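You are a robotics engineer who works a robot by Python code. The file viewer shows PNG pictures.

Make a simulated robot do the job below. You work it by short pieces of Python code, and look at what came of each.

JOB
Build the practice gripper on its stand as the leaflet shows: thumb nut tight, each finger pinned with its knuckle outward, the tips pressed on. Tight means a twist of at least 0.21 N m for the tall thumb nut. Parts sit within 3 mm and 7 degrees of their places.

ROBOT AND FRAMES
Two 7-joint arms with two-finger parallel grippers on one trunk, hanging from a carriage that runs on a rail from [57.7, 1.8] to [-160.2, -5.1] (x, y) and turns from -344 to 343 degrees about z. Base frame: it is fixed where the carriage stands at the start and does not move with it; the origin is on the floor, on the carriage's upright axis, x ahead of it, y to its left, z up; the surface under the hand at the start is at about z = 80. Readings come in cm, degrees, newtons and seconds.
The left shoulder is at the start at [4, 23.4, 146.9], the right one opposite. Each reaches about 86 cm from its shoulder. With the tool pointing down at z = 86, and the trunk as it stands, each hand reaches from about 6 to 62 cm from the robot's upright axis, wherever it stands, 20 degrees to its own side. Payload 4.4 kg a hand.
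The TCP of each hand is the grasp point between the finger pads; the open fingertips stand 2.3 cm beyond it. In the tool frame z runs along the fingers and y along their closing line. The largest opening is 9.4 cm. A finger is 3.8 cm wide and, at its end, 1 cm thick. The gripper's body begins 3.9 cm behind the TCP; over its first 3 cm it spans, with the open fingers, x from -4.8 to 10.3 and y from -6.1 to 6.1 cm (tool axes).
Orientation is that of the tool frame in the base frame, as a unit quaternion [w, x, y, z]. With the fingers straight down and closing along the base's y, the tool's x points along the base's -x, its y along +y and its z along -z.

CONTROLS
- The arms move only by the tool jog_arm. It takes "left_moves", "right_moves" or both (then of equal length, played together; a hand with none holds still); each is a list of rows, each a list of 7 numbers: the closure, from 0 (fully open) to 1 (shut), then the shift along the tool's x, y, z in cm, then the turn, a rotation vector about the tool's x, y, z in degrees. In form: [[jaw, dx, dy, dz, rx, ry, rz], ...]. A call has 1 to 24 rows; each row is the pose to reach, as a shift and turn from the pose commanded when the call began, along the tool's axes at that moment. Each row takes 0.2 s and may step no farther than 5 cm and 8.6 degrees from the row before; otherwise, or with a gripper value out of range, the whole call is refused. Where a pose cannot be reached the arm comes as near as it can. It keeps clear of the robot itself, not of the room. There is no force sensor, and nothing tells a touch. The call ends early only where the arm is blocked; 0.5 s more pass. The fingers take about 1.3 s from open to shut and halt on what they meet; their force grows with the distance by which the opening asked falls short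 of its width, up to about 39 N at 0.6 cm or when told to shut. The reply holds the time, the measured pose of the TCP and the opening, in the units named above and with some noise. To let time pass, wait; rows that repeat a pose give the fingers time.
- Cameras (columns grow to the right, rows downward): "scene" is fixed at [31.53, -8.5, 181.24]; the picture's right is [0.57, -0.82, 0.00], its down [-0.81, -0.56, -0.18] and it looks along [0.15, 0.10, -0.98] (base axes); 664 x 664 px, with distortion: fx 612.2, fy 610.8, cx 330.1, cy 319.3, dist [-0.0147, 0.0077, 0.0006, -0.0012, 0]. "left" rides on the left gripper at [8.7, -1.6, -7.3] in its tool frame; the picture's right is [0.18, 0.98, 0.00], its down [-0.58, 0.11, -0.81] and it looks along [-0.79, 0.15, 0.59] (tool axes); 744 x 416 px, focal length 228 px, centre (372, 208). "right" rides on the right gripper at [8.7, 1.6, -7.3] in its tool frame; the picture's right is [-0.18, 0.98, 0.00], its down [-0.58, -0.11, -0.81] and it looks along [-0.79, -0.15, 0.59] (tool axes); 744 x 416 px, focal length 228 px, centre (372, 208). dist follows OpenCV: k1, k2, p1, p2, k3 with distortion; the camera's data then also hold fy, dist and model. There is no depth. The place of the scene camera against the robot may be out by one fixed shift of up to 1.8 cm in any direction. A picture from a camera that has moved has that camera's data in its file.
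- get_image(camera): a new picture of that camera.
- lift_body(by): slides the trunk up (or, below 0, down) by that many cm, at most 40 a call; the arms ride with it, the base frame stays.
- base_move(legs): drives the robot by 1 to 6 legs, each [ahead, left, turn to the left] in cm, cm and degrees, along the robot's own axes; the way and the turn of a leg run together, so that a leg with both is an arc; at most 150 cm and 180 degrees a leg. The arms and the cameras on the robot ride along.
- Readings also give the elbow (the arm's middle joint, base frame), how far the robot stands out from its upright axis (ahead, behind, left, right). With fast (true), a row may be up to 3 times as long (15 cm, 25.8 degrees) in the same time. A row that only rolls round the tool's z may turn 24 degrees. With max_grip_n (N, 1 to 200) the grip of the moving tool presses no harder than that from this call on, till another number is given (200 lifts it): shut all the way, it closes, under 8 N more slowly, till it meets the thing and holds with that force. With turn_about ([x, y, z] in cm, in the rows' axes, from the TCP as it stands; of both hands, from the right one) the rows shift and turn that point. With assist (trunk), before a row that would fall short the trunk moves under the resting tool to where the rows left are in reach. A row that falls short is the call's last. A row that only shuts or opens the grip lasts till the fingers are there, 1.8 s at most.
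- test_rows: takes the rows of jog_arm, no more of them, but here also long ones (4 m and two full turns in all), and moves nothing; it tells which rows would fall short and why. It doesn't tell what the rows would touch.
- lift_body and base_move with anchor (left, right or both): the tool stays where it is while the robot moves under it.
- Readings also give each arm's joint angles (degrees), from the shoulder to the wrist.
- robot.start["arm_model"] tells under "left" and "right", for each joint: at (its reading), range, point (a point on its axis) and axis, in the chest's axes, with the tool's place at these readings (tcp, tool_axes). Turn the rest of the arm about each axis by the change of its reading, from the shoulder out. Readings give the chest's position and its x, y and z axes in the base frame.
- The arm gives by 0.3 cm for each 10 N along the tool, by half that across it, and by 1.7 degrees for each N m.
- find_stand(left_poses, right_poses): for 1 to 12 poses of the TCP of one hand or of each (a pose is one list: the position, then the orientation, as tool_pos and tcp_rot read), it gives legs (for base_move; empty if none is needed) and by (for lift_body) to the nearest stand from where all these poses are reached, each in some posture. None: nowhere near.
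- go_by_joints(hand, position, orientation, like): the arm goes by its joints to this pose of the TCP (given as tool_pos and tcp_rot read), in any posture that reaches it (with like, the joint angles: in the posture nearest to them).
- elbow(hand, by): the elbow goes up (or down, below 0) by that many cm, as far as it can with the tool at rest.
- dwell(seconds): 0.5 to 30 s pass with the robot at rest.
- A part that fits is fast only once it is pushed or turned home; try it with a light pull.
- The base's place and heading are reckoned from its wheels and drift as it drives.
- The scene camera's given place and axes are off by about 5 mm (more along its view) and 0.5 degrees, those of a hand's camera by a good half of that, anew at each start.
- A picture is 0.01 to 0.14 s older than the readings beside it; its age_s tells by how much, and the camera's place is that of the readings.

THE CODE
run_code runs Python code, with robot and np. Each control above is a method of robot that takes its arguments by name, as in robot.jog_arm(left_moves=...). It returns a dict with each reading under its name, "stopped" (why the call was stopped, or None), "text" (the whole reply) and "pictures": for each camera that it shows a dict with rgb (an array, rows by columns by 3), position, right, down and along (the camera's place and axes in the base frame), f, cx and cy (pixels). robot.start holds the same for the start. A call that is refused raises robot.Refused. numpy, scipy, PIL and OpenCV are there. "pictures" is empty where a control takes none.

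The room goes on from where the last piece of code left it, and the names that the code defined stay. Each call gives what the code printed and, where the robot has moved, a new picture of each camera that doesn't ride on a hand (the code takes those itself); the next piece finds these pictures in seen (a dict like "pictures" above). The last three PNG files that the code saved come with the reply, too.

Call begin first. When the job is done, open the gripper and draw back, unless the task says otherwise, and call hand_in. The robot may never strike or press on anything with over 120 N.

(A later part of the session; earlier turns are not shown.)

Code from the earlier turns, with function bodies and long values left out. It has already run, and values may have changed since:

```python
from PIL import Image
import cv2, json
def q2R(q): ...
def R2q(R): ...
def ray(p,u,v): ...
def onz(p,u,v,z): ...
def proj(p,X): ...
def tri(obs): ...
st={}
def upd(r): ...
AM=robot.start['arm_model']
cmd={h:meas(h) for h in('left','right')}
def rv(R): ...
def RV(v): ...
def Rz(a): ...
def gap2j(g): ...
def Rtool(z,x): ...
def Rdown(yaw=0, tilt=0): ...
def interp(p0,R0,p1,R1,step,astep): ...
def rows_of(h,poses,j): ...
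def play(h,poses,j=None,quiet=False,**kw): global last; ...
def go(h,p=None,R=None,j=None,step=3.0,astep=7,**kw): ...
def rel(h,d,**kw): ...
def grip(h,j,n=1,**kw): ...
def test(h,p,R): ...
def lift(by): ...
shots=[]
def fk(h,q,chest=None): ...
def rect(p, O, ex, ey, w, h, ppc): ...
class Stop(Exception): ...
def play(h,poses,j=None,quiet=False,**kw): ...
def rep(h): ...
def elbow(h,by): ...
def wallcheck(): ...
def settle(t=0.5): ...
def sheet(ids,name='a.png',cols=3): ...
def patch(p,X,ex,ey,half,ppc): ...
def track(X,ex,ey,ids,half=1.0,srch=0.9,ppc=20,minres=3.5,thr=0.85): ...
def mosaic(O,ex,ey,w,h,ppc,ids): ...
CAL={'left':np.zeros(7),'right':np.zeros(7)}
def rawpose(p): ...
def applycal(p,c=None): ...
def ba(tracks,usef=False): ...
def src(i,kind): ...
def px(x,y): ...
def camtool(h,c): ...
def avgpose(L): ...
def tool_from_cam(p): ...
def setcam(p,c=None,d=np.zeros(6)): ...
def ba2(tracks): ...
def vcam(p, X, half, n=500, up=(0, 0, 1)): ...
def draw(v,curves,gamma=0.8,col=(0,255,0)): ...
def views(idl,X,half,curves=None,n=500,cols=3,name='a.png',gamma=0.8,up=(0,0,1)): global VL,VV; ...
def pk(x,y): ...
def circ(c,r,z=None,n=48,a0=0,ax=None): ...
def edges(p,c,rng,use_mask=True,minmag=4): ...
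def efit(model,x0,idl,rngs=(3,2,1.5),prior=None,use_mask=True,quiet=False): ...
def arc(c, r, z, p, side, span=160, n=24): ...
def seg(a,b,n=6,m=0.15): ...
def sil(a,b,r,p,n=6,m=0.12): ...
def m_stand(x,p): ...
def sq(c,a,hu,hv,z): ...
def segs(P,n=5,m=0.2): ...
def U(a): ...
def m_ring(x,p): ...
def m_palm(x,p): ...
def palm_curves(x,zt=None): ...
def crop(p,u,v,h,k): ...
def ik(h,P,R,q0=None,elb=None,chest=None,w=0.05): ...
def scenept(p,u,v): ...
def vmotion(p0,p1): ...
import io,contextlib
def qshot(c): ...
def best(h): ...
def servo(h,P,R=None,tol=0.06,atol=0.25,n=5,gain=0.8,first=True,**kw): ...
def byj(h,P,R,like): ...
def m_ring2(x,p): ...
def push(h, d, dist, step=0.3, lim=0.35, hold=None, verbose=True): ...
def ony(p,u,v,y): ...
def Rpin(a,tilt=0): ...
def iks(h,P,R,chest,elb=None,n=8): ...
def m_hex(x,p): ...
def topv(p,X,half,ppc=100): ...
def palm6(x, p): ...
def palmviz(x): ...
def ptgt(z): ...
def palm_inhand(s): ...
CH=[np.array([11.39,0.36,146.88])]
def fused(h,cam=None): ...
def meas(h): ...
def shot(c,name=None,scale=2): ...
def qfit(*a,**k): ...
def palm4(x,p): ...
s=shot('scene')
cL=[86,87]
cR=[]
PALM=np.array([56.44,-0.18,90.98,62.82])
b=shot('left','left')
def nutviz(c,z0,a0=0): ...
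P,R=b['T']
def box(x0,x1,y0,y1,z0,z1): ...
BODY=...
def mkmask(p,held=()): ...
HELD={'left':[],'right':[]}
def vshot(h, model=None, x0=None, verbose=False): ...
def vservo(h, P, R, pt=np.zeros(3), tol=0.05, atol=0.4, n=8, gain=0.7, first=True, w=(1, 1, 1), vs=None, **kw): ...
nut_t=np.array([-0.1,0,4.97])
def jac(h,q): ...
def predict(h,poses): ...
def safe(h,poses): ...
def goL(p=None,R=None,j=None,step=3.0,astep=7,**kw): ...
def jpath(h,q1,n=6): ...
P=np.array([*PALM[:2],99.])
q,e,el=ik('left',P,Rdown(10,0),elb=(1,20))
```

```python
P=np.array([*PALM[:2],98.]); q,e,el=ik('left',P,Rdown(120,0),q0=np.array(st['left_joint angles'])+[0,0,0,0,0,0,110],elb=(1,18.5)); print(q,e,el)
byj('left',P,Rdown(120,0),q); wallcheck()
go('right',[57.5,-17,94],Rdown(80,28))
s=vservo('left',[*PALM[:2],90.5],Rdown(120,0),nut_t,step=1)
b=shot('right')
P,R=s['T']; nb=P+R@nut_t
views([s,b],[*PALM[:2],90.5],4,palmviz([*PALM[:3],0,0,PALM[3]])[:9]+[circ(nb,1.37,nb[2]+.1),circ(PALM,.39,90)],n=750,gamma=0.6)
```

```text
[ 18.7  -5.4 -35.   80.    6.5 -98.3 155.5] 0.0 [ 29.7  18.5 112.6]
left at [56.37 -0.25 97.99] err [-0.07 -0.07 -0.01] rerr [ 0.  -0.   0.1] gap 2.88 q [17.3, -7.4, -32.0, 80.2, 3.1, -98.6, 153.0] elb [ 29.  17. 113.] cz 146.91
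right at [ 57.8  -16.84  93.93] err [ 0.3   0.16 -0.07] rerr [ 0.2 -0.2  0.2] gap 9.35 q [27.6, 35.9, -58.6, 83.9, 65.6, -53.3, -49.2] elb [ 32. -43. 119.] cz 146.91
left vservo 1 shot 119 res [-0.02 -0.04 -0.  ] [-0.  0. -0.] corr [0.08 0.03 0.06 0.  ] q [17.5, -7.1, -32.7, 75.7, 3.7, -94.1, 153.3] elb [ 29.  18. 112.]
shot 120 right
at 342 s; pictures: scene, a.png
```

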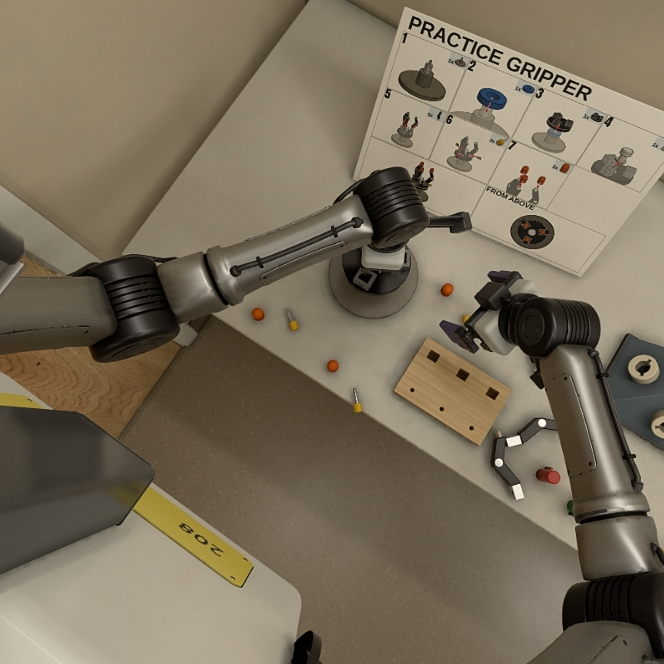

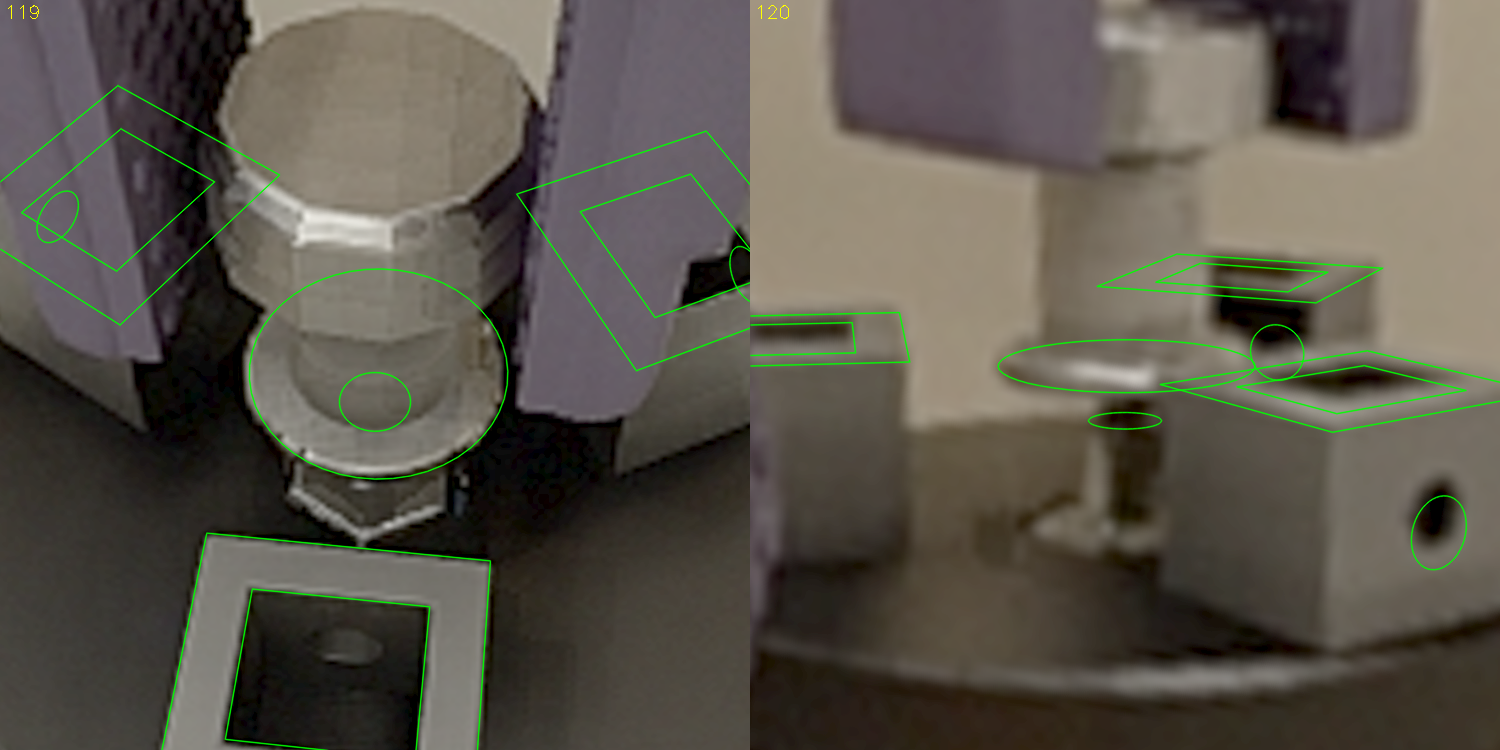

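```python
def ncc_shift(p0,p1,roi):
    x0,y0,x1,y1=roi; g0=cv2.cvtColor(p0['rgb'],cv2.COLOR_RGB2GRAY).astype(np.float32);g1=cv2.cvtColor(p1['rgb'],cv2.COLOR_RGB2GRAY).astype(np.float32)
    M=cv2.matchTemplate(g1[y0-8:y1+8,x0-8:x1+8],g0[y0:y1,x0:x1],cv2.TM_CCOEFF_NORMED); y,x=np.unravel_index(M[1:-1,1:-1].argmax(),(15,15)); y+=1;x+=1
    dx=.5*(M[y,x-1]-M[y,x+1])/(M[y,x-1]-2*M[y,x]+M[y,x+1]); dy=.5*(M[y-1,x]-M[y+1,x])/(M[y-1,x]-2*M[y,x]+M[y+1,x])
    return np.array([x+dx-8,y+dy-8,M[y,x]]).round(2)
s0=s; c0=cmd['left'][0][2]-(s['T'][0][2])
for k in range(9):
    rel('left',[0,0,-0.15],quiet=True); s=vshot('left'); P,R=s['T']; nb=P+R@nut_t; lag=P[2]+c0-cmd['left'][0][2]; sh=ncc_shift(s0,s,(352,140,390,192))
    print(k,'nut bottom',(nb-[*PALM[:2],0]).round(2),'lag',lag.round(2),'slip px',sh,'corr',s['dv'].round(2))
    if lag>0.3 or abs(sh[1])>1.5: break
b=shot('right')
views([s,b],[*PALM[:2],90.5],4,n=750,gamma=0.6)
```

```text
0 nut bottom [ 0.05 -0.02 90.36] lag 0.01 slip px [-0.02  0.01  1.  ] corr [0.11 0.08 0.07 0.01]
1 nut bottom [ 0.02  0.04 90.26] lag 0.06 slip px [-0.03  0.01  1.  ] corr [ 0.09  0.04  0.06 -0.1 ]
2 nut bottom [ 0.03  0.03 90.05] lag -0.0 slip px [-0.05  0.01  0.99] corr [ 0.09  0.01  0.09 -0.1 ]
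3 nut bottom [ 0.05 -0.01 89.86] lag -0.04 slip px [-0.07  0.01  0.98] corr [0.05 0.1  0.05 0.12]
4 nut bottom [ 0.01 -0.06 89.77] lag 0.02 slip px [-0.07  0.02  0.98] corr [0.11 0.03 0.08 0.14]
5 nut bottom [-0.04 -0.02 89.67] lag 0.07 slip px [-0.07  0.02  0.97] corr [0.06 0.01 0.04 0.17]
6 nut bottom [-0.02  0.03 89.52] lag 0.07 slip px [-0.13  0.18  0.94] corr [ 0.12  0.03  0.11 -0.  ]
7 nut bottom [ 0.02  0.   89.39] lag 0.09 slip px [-0.15 -0.79  0.93] corr [ 0.14  0.08  0.09 -0.1 ]
8 nut bottom [ 0.03 -0.   89.38] lag 0.23 slip px [-0.14 -0.75  0.92] corr [ 0.07  0.04  0.08 -0.07]
shot 130 right
at 346 s; pictures: scene, a.png
```

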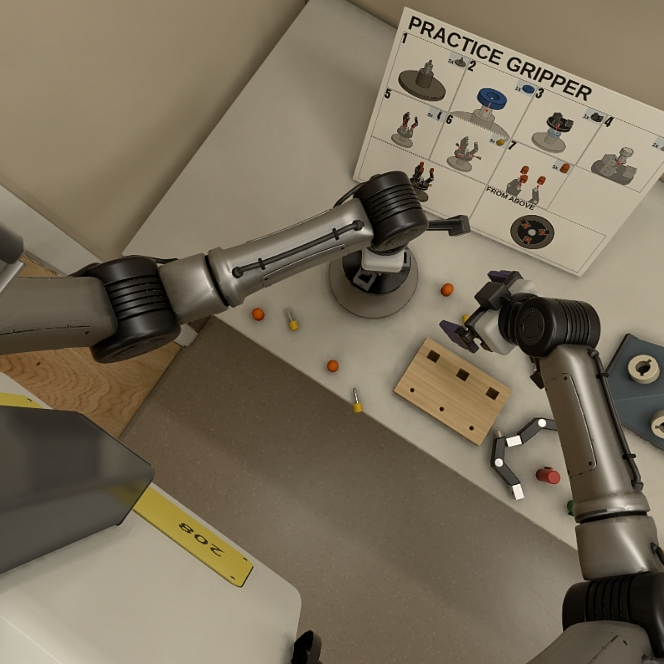

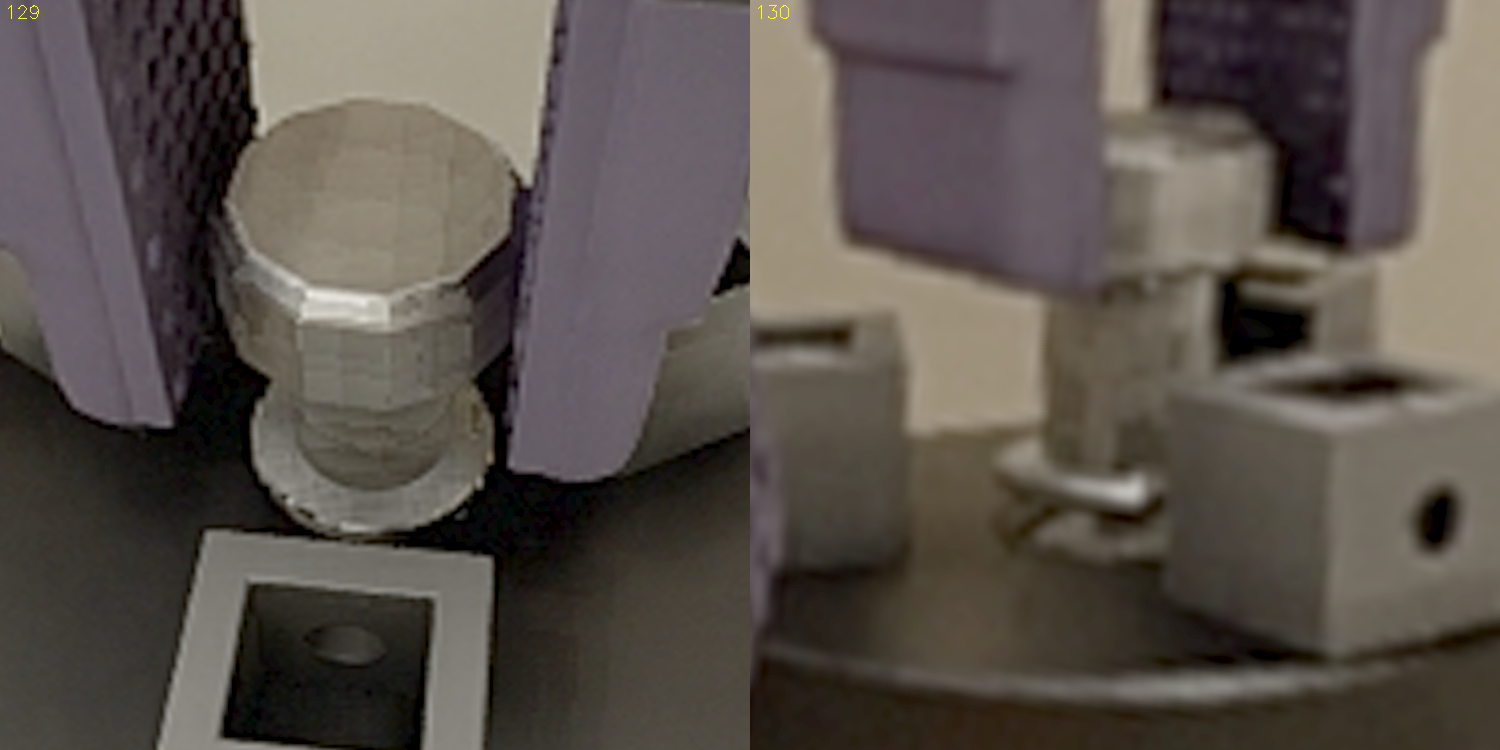

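```python
def yawof(R): return float(np.degrees(np.arctan2(-R[1,0],-R[0,0])))
def roll(h,da,pt,dz=0,dxy=(0,0),astep=8):
    c,Rc=cmd[h]; X=c+Rc@pt; n=int(np.ceil(abs(da)/astep)); ps=[]
    for k in range(1,n+1):
        R=Rz(da*k/n)@Rc; ps.append((X+np.array([dxy[0],dxy[1],dz])*k/n-R@pt,R))
    if h=='left': safe(h,ps)
    play(h,ps,quiet=True)
    if h=='left': wallcheck()
for k in range(6):
    roll('left',-40,nut_t,dz=-0.02); s=vshot('left'); P,R=s['T']; nb=P+R@nut_t; lag=P[2]+c0-cmd['left'][0][2]
    print(k,'yaw',round(yawof(R),1),round(yawof(cmd['left'][1]),1),'nut',(nb-[*PALM[:2],0]).round(2),'lag',lag.round(2),'slip',ncc_shift(s0,s,(352,140,390,192)),'corr',s['dv'].round(2),'elb',np.round(st['left_elbow']))
    if abs(s['dv'][3])>2 or st['left_elbow'][1]>26.5: break
b=shot('right')
views([s,b],[*PALM[:2],90.5],4,n=750,gamma=0.6)
```

```text
0 yaw 80.2 80.0 nut [ 0.05 -0.01 89.34] lag 0.2 slip [-0.29 -0.94  0.78] corr [ 0.1   0.07  0.06 -0.07] elb [ 31.  21. 113.]
1 yaw 40.3 40.0 nut [ 0.04 -0.08 89.35] lag 0.23 slip [-1.35 -1.04  0.69] corr [0.11 0.04 0.02 0.23] elb [ 34.  23. 114.]
2 yaw 0.5 -0.0 nut [ 0.04 -0.09 89.28] lag 0.19 slip [-0.19 -0.52  0.61] corr [ 0.12  0.05 -0.05  0.24] elb [ 36.  25. 116.]
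3 yaw -39.6 -40.0 nut [-0.   -0.11 89.26] lag 0.19 slip [-3.87  1.95  0.41] corr [ 0.02  0.01 -0.02  0.18] elb [ 39.  26. 117.]
4 yaw -79.2 -80.0 nut [-0.06 -0.08 89.27] lag 0.22 slip [-2.24  7.15  0.4 ] corr [-0.    0.05 -0.05  0.67] elb [ 41.  27. 120.]
shot 136 right
at 353 s; pictures: scene, a.png
```

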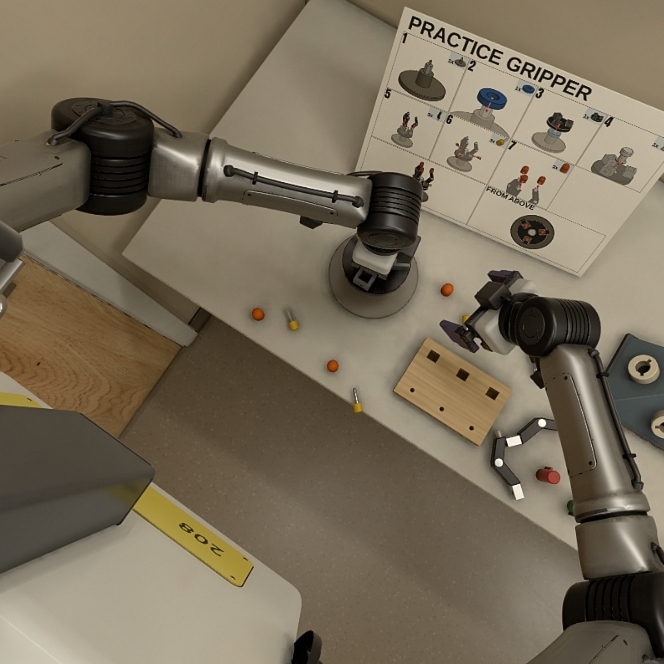

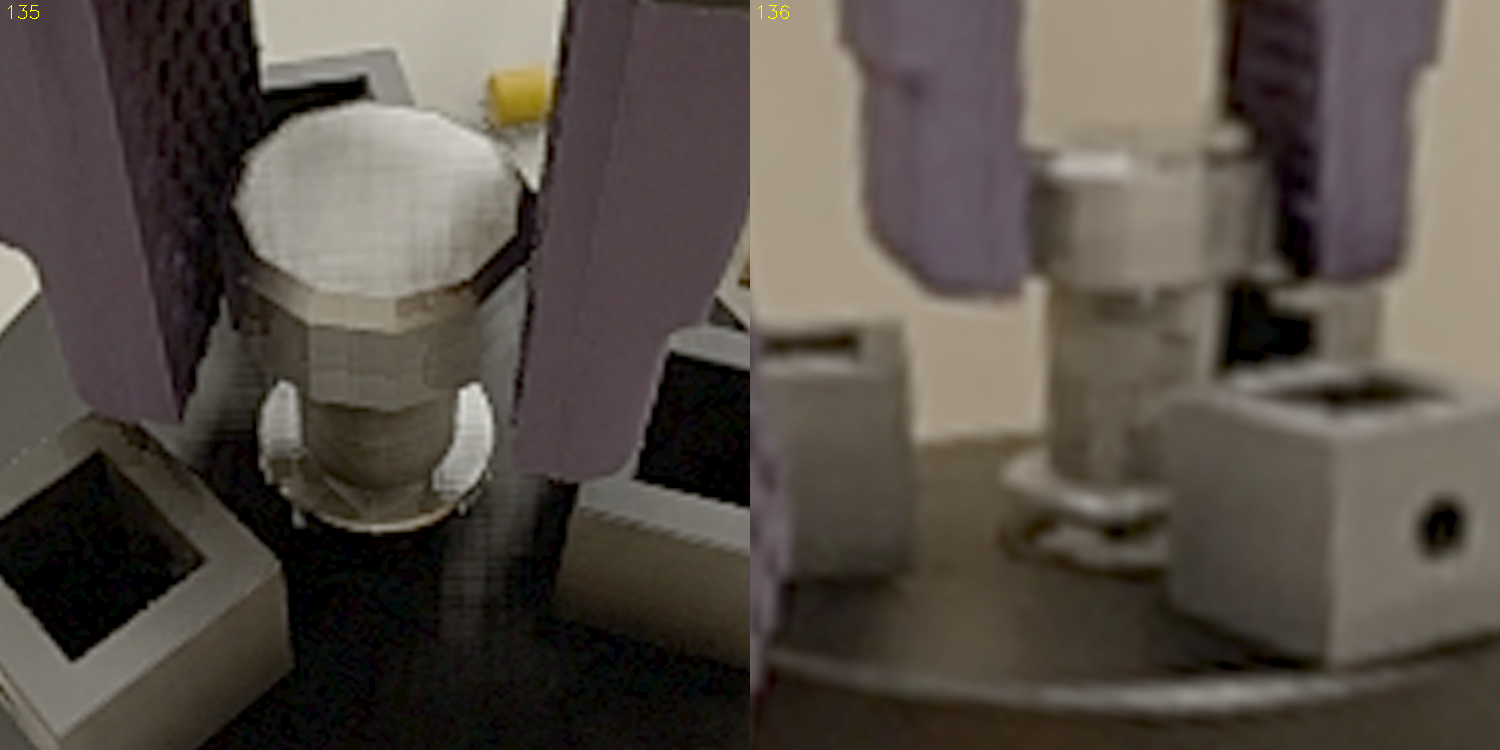

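```python
rel('left',[0,0,0.15],quiet=True); grip('left',gap2j(5.5)); HELD['left']=[]
goL(cmd['left'][0]+[0,0,5],step=2)
P=np.array([55,17,96.]);R=Rdown(-82,25); q,e,el=ik('left',P,R,q0=[15,3,-29,85,32,-84,-60],elb=(1,24)); print(q,e,el); jpath('left',q)
```

```text
left at [56.3  -0.18 94.03] err [-0.07 -0.13 -0.06] rerr [0.1 0.1 0. ] gap 5.46 q [42.6, 9.7, -81.0, 73.2, 45.0, -77.0, -15.2] elb [ 41.  27. 120.] cz 146.93
left at [56.4  -0.06 99.06] err [ 0.03 -0.01 -0.03] rerr [0.1 0.  0.1] gap 5.46 q [45.0, 12.1, -79.2, 81.8, 46.6, -83.6, -12.2] elb [ 42.  29. 121.] cz 146.93
[  4.5   0.4  -0.7  92.5  25.2 -92.7 -79.4] 0.0 [ 21.4  24.  109.8]
   [56.4 -0.1 99. ] z [ 0.  0. -1.] elb [ 42.  29. 121.] wrist [ 56.  -0. 115.]
   [ 57.   -2.4 101.4] z [-0.01 -0.17 -0.99] elb [ 39.  27. 118.] wrist [ 57.   0. 117.]
   [ 58.3  -1.4 102.8] z [ 0.   -0.3  -0.95] elb [ 35.  26. 115.] wrist [ 58.   4. 118.]
   [ 59.2   2.5 102.4] z [ 0.03 -0.39 -0.92] elb [ 31.  26. 113.] wrist [ 59.   9. 117.]
   [58.5  8.9 99.9] z [ 0.05 -0.43 -0.9 ] elb [ 26.  25. 111.] wrist [ 58.  16. 115.]
   [55. 17. 96.] z [ 0.06 -0.42 -0.91] elb [ 21.  24. 110.] wrist [ 54.  24. 111.]
at 356 s; pictures: scene
```

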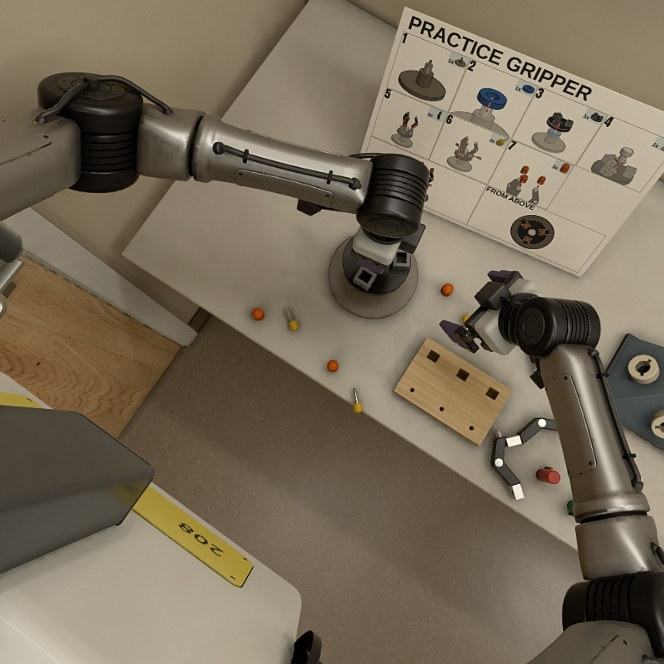

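```python
P=np.array([55,19,94.5]);R=Rdown(-92,27); q,e,el=ik('left',P,R,q0=q,elb=(1,24)); print(q,e,el)
byj('left',P,R,q); wallcheck(); grip('left',0.0); print(st['stands out'])
go('right',[57,-10,101],Rdown(100,10))
go('right',[*PALM[:2],99],Rdown(150,0),j=gap2j(5.5))
settle(); a=vshot('left',verbose=True); s=vshot('right',verbose=True)
views([a,s],[*PALM[:2],91],4,nutviz(PALM,89.26,-79.3+15),n=750,gamma=0.6)
Image.fromarray(topv(s,[*PALM[:2],93.14],2.5,140)).save('b.png')
```

```text
[  6.5  -0.    3.9  87.   26.5 -95.9 -93.9] 0.0 [ 22.7  24.  110.1]
left at [54.92 18.95 94.5 ] err [-0.08 -0.05 -0.  ] rerr [ 0.  -0.  -0.1] gap 5.46 q [6.3, 2.4, 0.9, 87.1, 29.3, -94.6, -91.6] elb [ 23.  26. 110.] cz 146.9
left at [54.92 18.93 94.51] err [-0.08 -0.07  0.01] rerr [-0.1 -0.  -0.1] gap 9.37 q [6.3, 2.4, 0.9, 87.1, 29.4, -94.6, -91.6] elb [ 23.  26. 110.] cz 146.9
[52.5, 9.4, 32.3, 51.6]
right at [ 57.43  -9.71 100.73] err [ 0.43  0.29 -0.27] rerr [-0.3 -0.3 -0.1] gap 9.35 q [40.2, 28.8, -69.0, 92.7, 53.8, -78.1, -43.1] elb [ 38. -38. 122.] cz 146.9
right at [56.88 -0.07 99.1 ] err [0.44 0.11 0.1 ] rerr [-0.   0.1  0.4] gap 5.44 q [48.8, 14.1, -84.3, 82.4, 51.0, -80.3, -80.4] elb [ 43. -29. 123.] cz 146.9
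vshot 137 corr [ 0.    0.01  0.04 -0.23]
vshot 138 corr [-0.05 -0.05  0.02  0.06]
at 364 s; pictures: scene, a.png, b.png
```

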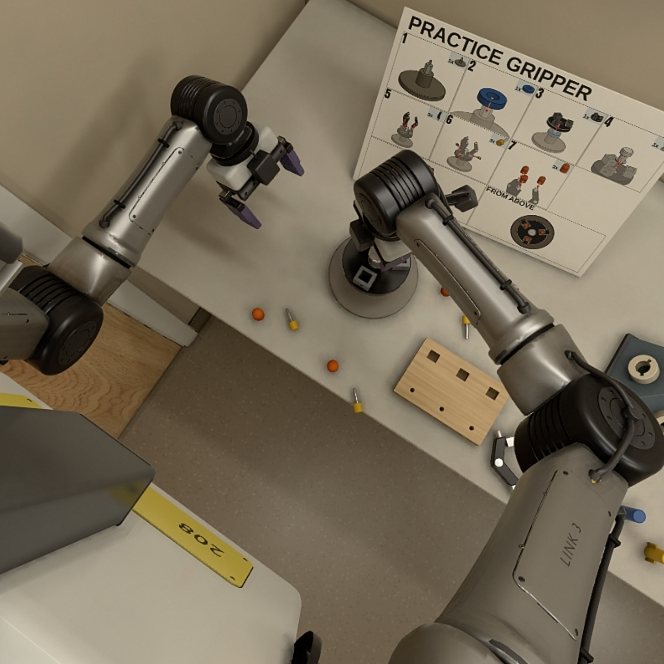

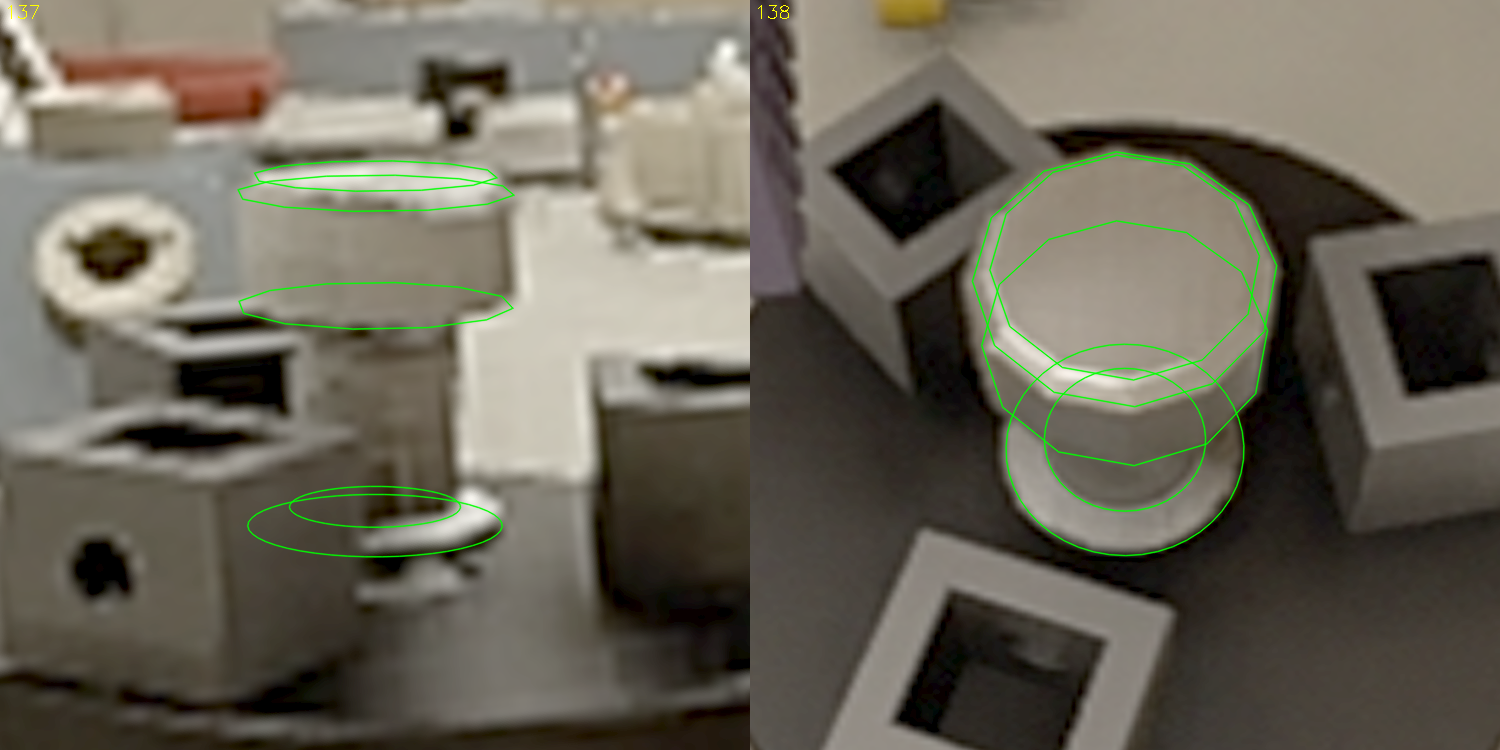

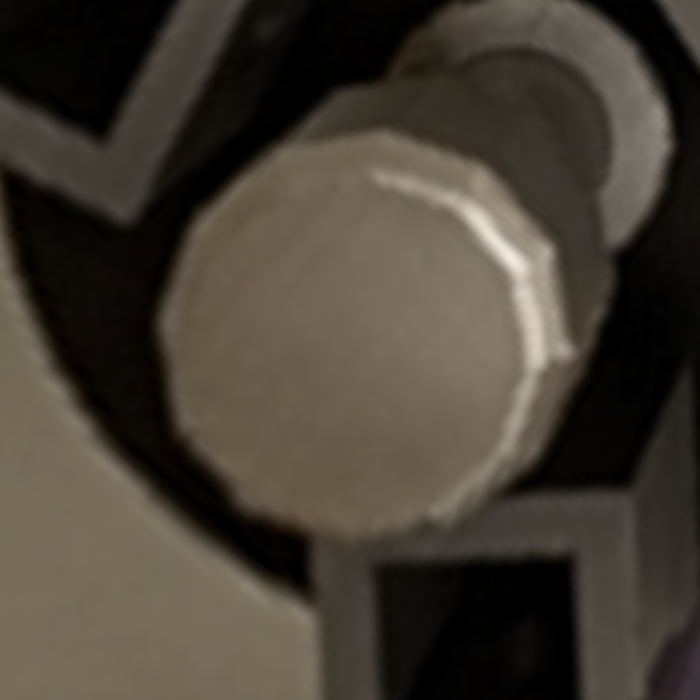

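```python
NZ=[89.25]; PITCH=0.2; Z0=np.zeros(3)
HELD['right']=[box(-1.7,1.7,-1.6,1.6,1.0,5.0)]
def stroke(y0,total,piece=40,F=10):
    s=vservo('right',[*PALM[:2],NZ[0]+5.0],Rdown(y0,0),tol=0.07,step=1.5,astep=8,n=5)
    grip('right',1.0,max_grip_n=F); settle(); s=vshot('right'); z0=s['T'][0][2]; yo=yawof(s['T0'][1])-yawof(cmd['right'][1]); first=s; print('gap',st['right_finger_gap'])
    done=0; e=np.zeros(2)
    while done<total-1e-6:
        roll('right',-piece,Z0,dz=-PITCH*piece/360,dxy=0.6*e); done+=piece
        s=vshot('right'); P,R=s['T']; e=PALM[:2]-P[:2]; lag=(yawof(s['T0'][1])-yawof(cmd['right'][1])-yo+180)%360-180
        print(done,'yaw',round(yawof(cmd['right'][1]),1),'lag',round(lag,2),'xy',(-e).round(2),'dz',round(P[2]-z0,2),'gap',st['right_finger_gap'],'corr',s['dv'].round(2),'q7',st['right_joint angles'][6],'elb',np.round(st['right_elbow']))
        if abs(s['dv'][3])>1.5 or lag>1.0 or st['right_finger_gap']>2.95: print('resistance'); break
    return first,s,done
def nutheight():
    a=vshot('left')
    x=qfit(lambda x,p:[arc(PALM,1.37,x[0]+.02,p,1,50,10)+0,arc(PALM,1.47,x[0]+2.5,p,1,60,10)],[NZ[0]],[a['id']],rngs=(2,1.5,1))
    return a,x[0]
go('right',[*PALM[:2],96.5],Rdown(160.7,0))
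f,s,d=stroke(160.7,240)
a=vshot('left',verbose=True)
views([f,s,a],[*PALM[:2],91],3.5,nutviz(PALM,NZ[0]-PITCH*d/360,-79.3+15),n=540,gamma=0.6)
```

```text
right at [56.86 -0.21 96.59] err [ 0.42 -0.03  0.09] rerr [ 0.2 -0.2  0.2] gap 5.44 q [48.5, 13.4, -87.0, 78.7, 51.1, -76.0, -91.5] elb [ 44. -29. 122.] cz 146.9
right vservo 5 shot 144 res [ 0.08 -0.03  0.  ] [-0.1  0.1 -0.1] corr [-0.04 -0.08  0.03  0.09] q [46.8, 12.1, -87.7, 75.2, 49.9, -73.5, -92.2] elb [ 43. -28. 121.]
right at [56.41 -0.2  94.19] err [ 0.3  -0.02 -0.05] rerr [-0.1 -0.1  0.2] gap 2.91 q [46.8, 12.2, -87.7, 75.2, 49.9, -73.6, -92.2] elb [ 43. -28. 121.] cz 146.9
gap 2.91
40 yaw 120.4 lag -0.21 xy [-0.09  0.01] dz 0.01 gap 2.91 corr [-0.05 -0.05  0.02  0.58] q7 -55.3 elb [ 41. -28. 120.]
80 yaw 80.4 lag -0.19 xy [-0.03  0.05] dz -0.04 gap 2.91 corr [-0.02 -0.02  0.01 -0.18] q7 -20.4 elb [ 39. -27. 118.]
120 yaw 40.4 lag -0.13 xy [0.02 0.05] dz -0.02 gap 2.91 corr [-0.08 -0.01  0.01  0.22] q7 13.7 elb [ 36. -25. 116.]
160 yaw 0.4 lag -0.22 xy [0.05 0.02] dz 0.04 gap 2.91 corr [-0.03  0.05  0.03  0.71] q7 47.6 elb [ 34. -24. 114.]
200 yaw -39.6 lag -0.23 xy [-0.01 -0.02] dz 0.03 gap 2.95 corr [ 0.03 -0.04  0.01  0.57] q7 80.3 elb [ 31. -21. 113.]
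240 yaw -79.6 lag -0.04 xy [-0.01  0.08] dz 0.07 gap 2.93 corr [-0.06  0.01 -0.01 -0.09] q7 112.1 elb [ 28. -18. 112.]
vshot 152 corr [ 0.06  0.17  0.07 -0.1 ]
at 383 s; pictures: scene, a.png
```

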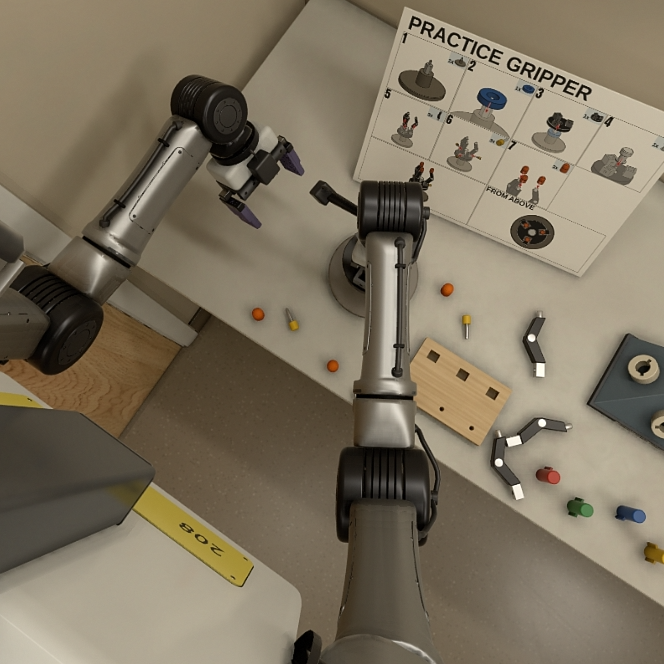

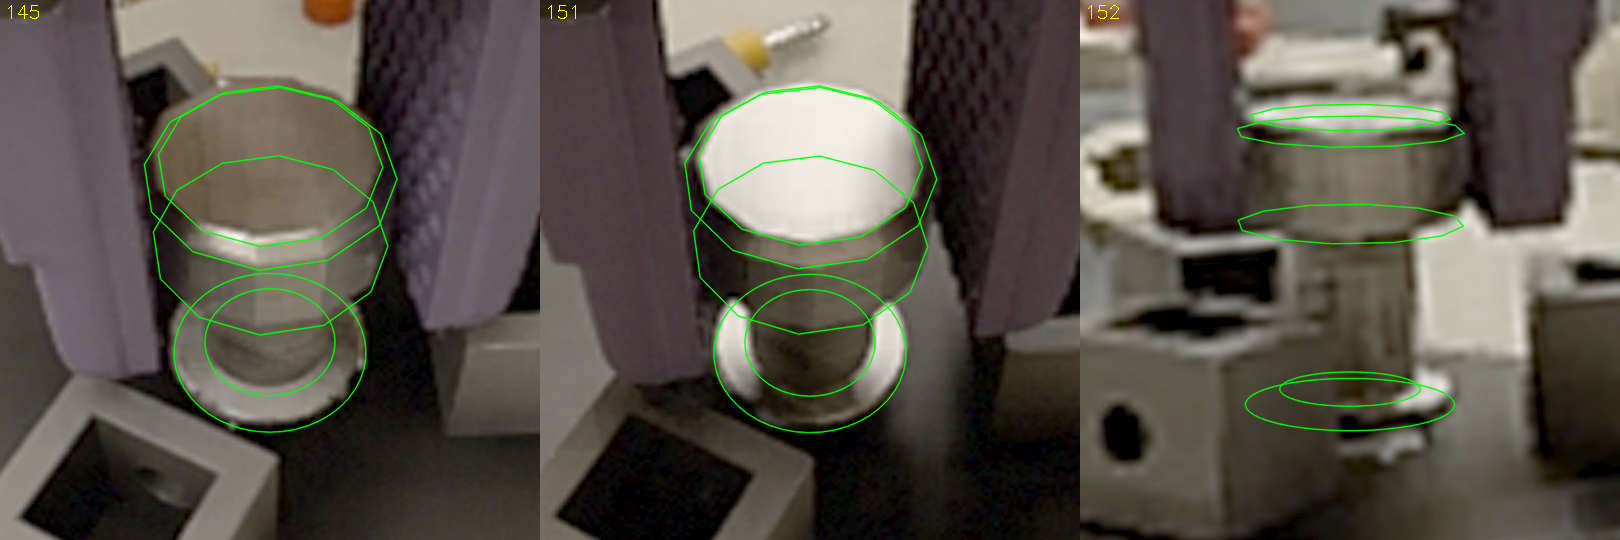

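```python
def rewind(y1,dz=0.0):
    grip('right',gap2j(4.2),quiet=True)
    y=yawof(cmd['right'][1]); da=(y1-y)%360
    roll('right',da,Z0,dz=dz,astep=8.5)
def raw_rel(i0,i1):
    p0,p1=shots[i0],shots[i1]
    u,v=proj(p0,[PALM[0]+0,PALM[1],93.0]); f=proj(p0,np.r_[PALM[:2],89.3]+[-0.8,0.9,0]); k=proj(p0,np.r_[PALM[:2],90.2]+U(62.8)*4.8)
    R_=lambda c,w,h:(int(c[0]-w),int(c[1]-h),int(c[0]+w),int(c[1]+h))
    return ncc_shift(p0,p1,R_(f,7,5)),ncc_shift(p0,p1,R_(k,12,12))
PITCH=0.125; NZ[0]=89.17; marks=[137]
for n in range(2):
    rewind(160.7); marks.append(vshot('left')['id'])
    f,s,d=stroke(160.7,240); NZ[0]-=PITCH*d/360
    if d<240: break
rewind(160.7); marks.append(vshot('left')['id'])
for m in marks: print(m,raw_rel(137,m))
views(marks,[*PALM[:2],90],2.5,[circ(PALM,1.37,88.58)],n=400,cols=4,gamma=0.6)
```

```text
right vservo 3 shot 157 res [ 0.05 -0.02  0.01] [ 0.1 -0.1 -0.2] corr [-0.08 -0.03  0.03  0.12] q [46.9, 12.0, -87.8, 74.8, 50.1, -73.6, -92.5] elb [ 43. -28. 121.]
right at [56.43 -0.09 94.15] err [0.29 0.15 0.13] rerr [ 0.  -0.1  0.2] gap 2.91 q [46.9, 12.0, -87.8, 74.9, 50.1, -73.6, -92.5] elb [ 43. -28. 121.] cz 146.97
gap 2.91
40 yaw 120.6 lag -0.1 xy [-0.11 -0.01] dz -0.03 gap 2.91 corr [-0.11 -0.09 -0.02  0.7 ] q7 -55.7 elb [ 41. -27. 120.]
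80 yaw 80.6 lag -0.28 xy [-0.03  0.04] dz -0.05 gap 2.91 corr [-0.05  0.    0.02  0.47] q7 -20.4 elb [ 39. -27. 118.]
120 yaw 40.6 lag -0.28 xy [0.01 0.01] dz -0.05 gap 2.91 corr [-0.04 -0.02 -0.04  0.51] q7 13.7 elb [ 36. -25. 116.]
160 yaw 0.6 lag -0.32 xy [0.04 0.02] dz -0.04 gap 2.91 corr [-0.01  0.02 -0.04  1.16] q7 47.6 elb [ 34. -23. 114.]
200 yaw -39.4 lag -0.34 xy [ 0.06 -0.06] dz -0.13 gap 2.91 corr [-0.06  0.    0.11  0.78] q7 80.4 elb [ 31. -21. 113.]
240 yaw -79.4 lag -0.16 xy [ 0.01 -0.08] dz -0.16 gap 2.91 corr [-0.03 -0.06  0.02  0.16] q7 111.7 elb [ 29. -17. 112.]
right vservo 1 shot 167 res [-0.03  0.05  0.  ] [ 0.3 -0.1 -0.1] corr [-0.03 -0.05  0.09  0.01] q [47.1, 11.9, -88.3, 74.5, 50.3, -73.3, -92.4] elb [ 43. -28. 122.]
right at [56.51 -0.16 94.02] err [0.26 0.11 0.01] rerr [-0.1 -0.2  0. ] gap 2.9 q [47.1, 12.0, -88.3, 74.7, 50.1, -73.1, -92.2] elb [ 43. -28. 121.] cz 146.95
gap 2.9
40 yaw 120.7 lag -0.11 xy [ 0.01 -0.04] dz -0.08 gap 2.9 corr [-0.06 -0.   -0.01  0.26] q7 -55.8 elb [ 41. -27. 120.]
80 yaw 80.7 lag -0.24 xy [-0.03 -0.04] dz -0.04 gap 2.91 corr [-0.03 -0.03  0.05  0.36] q7 -20.3 elb [ 39. -27. 118.]
120 yaw 40.7 lag -0.25 xy [-0.03 -0.02] dz -0.05 gap 2.9 corr [-0.08 -0.01  0.05  0.51] q7 14.5 elb [ 36. -26. 116.]
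160 yaw 0.7 lag -0.2 xy [-0.02 -0.01] dz -0.0 gap 2.9 corr [-0.03 -0.03  0.07  0.29] q7 47.5 elb [ 34. -23. 114.]
200 yaw -39.3 lag -0.27 xy [ 0.04 -0.03] dz -0.08 gap 2.9 corr [-0.04 -0.01  0.    0.65] q7 80.7 elb [ 31. -21. 113.]
240 yaw -79.3 lag -0.25 xy [ 0.01 -0.05] dz -0.09 gap 2.9 corr [-0.02 -0.08  0.    0.34] q7 112.8 elb [ 29. -18. 112.]
137 (array([0.  , 0.03, 1.  ]), array([ 0.01, -0.01,  1.  ]))
153 (array([-0.66, -0.11,  0.82]), array([ 0.08, -0.03,  0.89]))
165 (array([-0.55, -0.89,  0.75]), array([-0.08, -0.09,  0.86]))
175 (array([ 0.28, -1.77,  0.81]), array([0.17, 0.  , 0.86]))
at 431 s; pictures: scene, a.png
```

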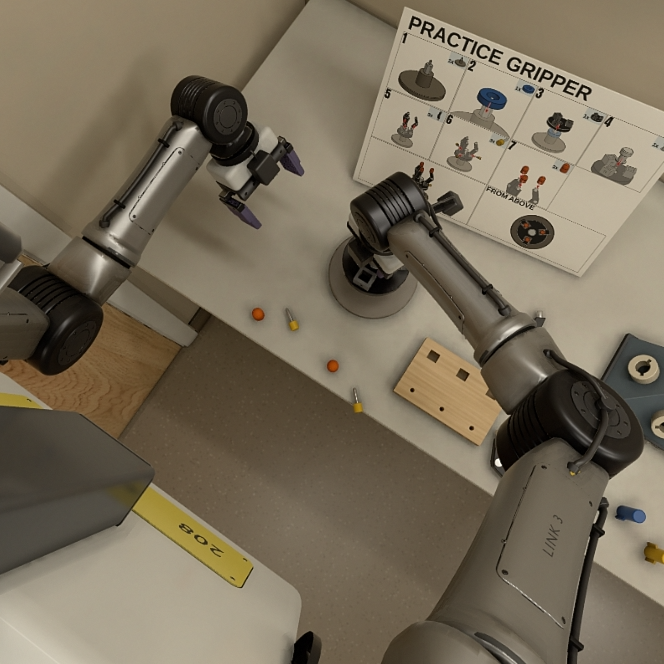

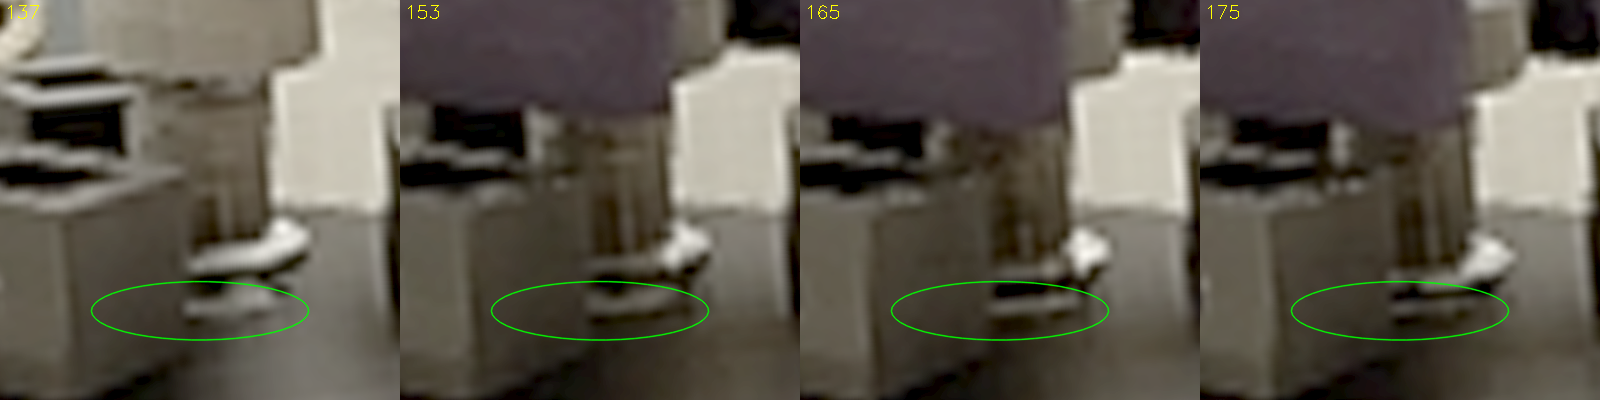

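```python
def stroke(y0,total,piece=40,F=10,verbose=False):
    with contextlib.redirect_stdout(io.StringIO()):
        s=vservo('right',[*PALM[:2],NZ[0]+5.1],Rdown(y0,0),tol=0.07,step=1.5,astep=8,n=5)
        grip('right',1.0,max_grip_n=F); settle()
    s=vshot('right'); z0=s['T'][0][2]; yo=yawof(s['T0'][1])-yawof(cmd['right'][1]); first=s; g0=st['right_finger_gap']
    done=0; e=np.zeros(2); L=[]
    while done<total-1e-6:
        roll('right',-piece,Z0,dz=-PITCH*piece/360,dxy=0.6*e); done+=piece
        s=vshot('right'); P,R=s['T']; e=PALM[:2]-P[:2]; lag=(yawof(s['T0'][1])-yawof(cmd['right'][1])-yo+180)%360-180
        L.append((done,round(lag,2),st['right_finger_gap'],round(float(s['dv'][3]),1),round(float(P[2]-z0),2)))
        if abs(s['dv'][3])>1.6 or lag>0.6 or st['right_finger_gap']>g0+0.06: print('resistance'); break
    print('gap0',g0,L)
    return first,s,done
for n in range(4):
    f,s,d=stroke(160.7,240); NZ[0]-=PITCH*d/360
    if d<240: break
    rewind(160.7); marks.append(vshot('left')['id']); print(NZ,raw_rel(137,marks[-1]))
views(marks[-4:],[*PALM[:2],90],2.5,[circ(PALM,1.37,88.58)],n=400,cols=4,gamma=0.6)
```

```text
gap0 2.9 [(40, -0.1, 2.9, 1.1, -0.11), (80, -0.26, 2.9, 0.1, -0.05), (120, -0.27, 2.9, 0.1, -0.04), (160, -0.16, 2.9, -0.2, -0.01), (200, -0.02, 2.91, 0.6, -0.06), (240, -0.07, 2.91, 0.7, -0.05)]
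[88.92000000000002] (array([-0.49, -2.36,  0.79]), array([ 0.11, -0.08,  0.85]))
gap0 2.92 [(40, -0.29, 2.92, 0.6, -0.03), (80, -0.44, 2.93, -0.1, -0.05), (120, -0.1, 2.93, 0.2, -0.03), (160, 0.0, 2.92, 0.1, -0.01), (200, -0.26, 2.93, 0.3, -0.04), (240, -0.33, 2.93, 0.4, -0.07)]
[88.83666666666669] (array([-0.16, -3.09,  0.89]), array([ 0.11, -0.09,  0.86]))
gap0 2.91 [(40, -0.45, 2.92, 0.9, -0.2), (80, -0.07, 2.94, 0.4, -0.03), (120, -0.24, 2.95, 0.8, -0.01), (160, -0.09, 2.91, 0.1, 0.02), (200, -0.11, 2.94, 1.0, -0.04), (240, 0.0, 2.93, 0.2, -0.07)]
[88.75333333333336] (array([-0.21, -3.16,  0.85]), array([ 0.18, -0.05,  0.84]))
gap0 2.93 [(40, 0.24, 2.93, 0.9, -0.13), (80, 0.14, 2.92, 0.2, -0.03), (120, -0.05, 2.93, 0.8, -0.01), (160, 0.02, 2.91, 0.1, -0.11), (200, -0.03, 2.92, 0.6, -0.09), (240, 0.11, 2.93, 1.0, -0.05)]
[88.67000000000003] (array([-0.21, -3.13,  0.85]), array([ 0.36, -0.04,  0.77]))
at 517 s; pictures: scene, a.png
```

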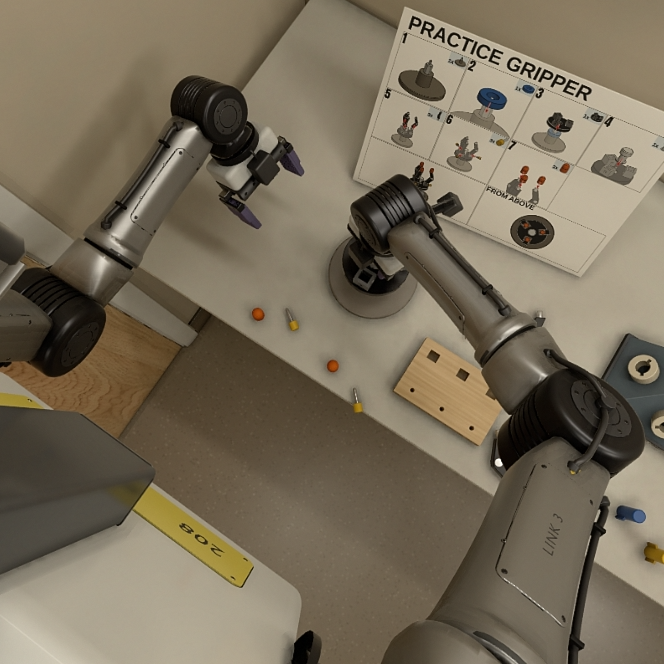

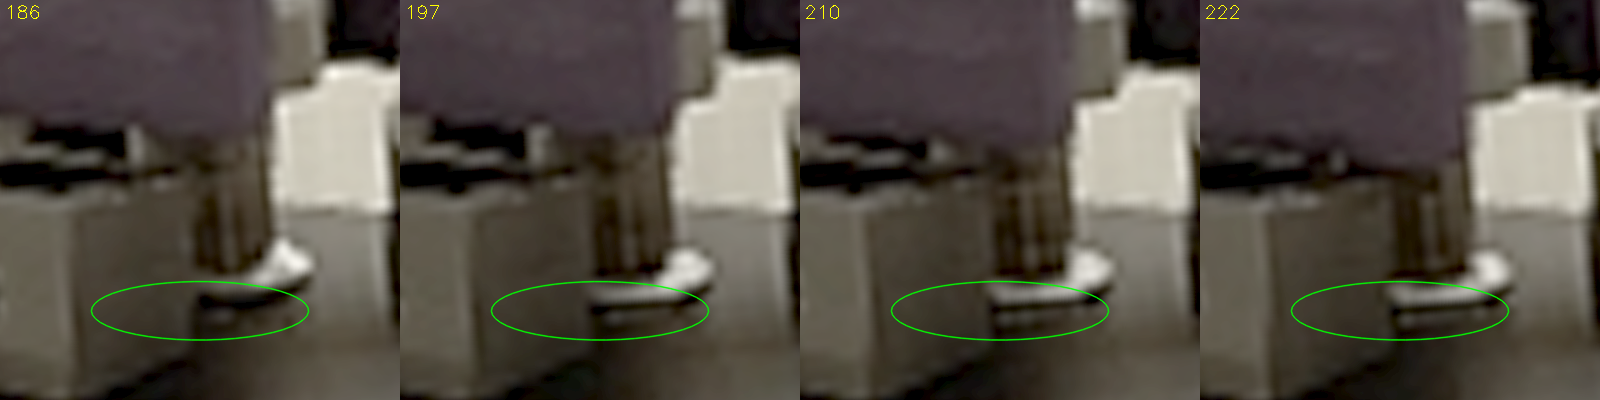

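```python
idl=[i for i in range(187,222) if shots[i]['cam']=='right' and shots[i]['gap']<3.1]; print(idl)
W=[cv2.resize((255*(shots[i]['rgb'][125:205,338:408]/255)**.6).astype(np.uint8),None,fx=3.2,fy=3.2,interpolation=cv2.INTER_CUBIC) for i in idl]
Image.fromarray(np.vstack([np.hstack(W[k:k+7]) for k in range(0,21,7)])).save('a.png')
def m_sock(x,p):
    out=[]; c=np.r_[PALM[:2],0]
    for k in range(3):
        a=PALM[3]+120*k; s=c+U(a)*3.59; Q=sq(s,a,1.245,1.34,x[0])
        for i,n in enumerate([U(a+90),-U(a),U(a-90),U(a)]):
            if n@(p['position']-Q[i])>3: out.append(seg(Q[i],Q[i+1],5,.2))
    return out
for i in cL[2:]+cR: 
    p=shots[i]; x=p['palm']; P,R=p['T']; da=PALM[3]-x[3]
    if 'T0' not in p: p['T0']=p['T']; p['T']=(PALM[:3]+Rz(da)@(P-x[:3]),Rz(da)@R); setcam(p)
efit(m_sock,[88.75],cL[2:]+cR,rngs=(2,1.5,1))
def holes(zc,r=.33): return [circ(np.r_[PALM[:2],zc]+U(PALM[3]+120*k)*rr,r,ax=U(PALM[3]+120*k)) for k in range(3) for rr in(4.835,2.345)]
views([93,94,101,106,107,137],[*PALM[:2],89.8],5.5,holes(89.9)+[sq(np.r_[PALM[:2],0]+U(PALM[3]+120*k)*3.59,PALM[3]+120*k,1.245,1.34,88.78) for k in range(3)],name='b.png',gamma=0.5)
```

```text
[190, 191, 192, 193, 194, 195, 196, 203, 204, 205, 206, 207, 208, 209, 215, 216, 217, 218, 219, 220, 221]
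fit [88.867] n 423 med 0.2
at 517 s; pictures: a.png, b.png
```

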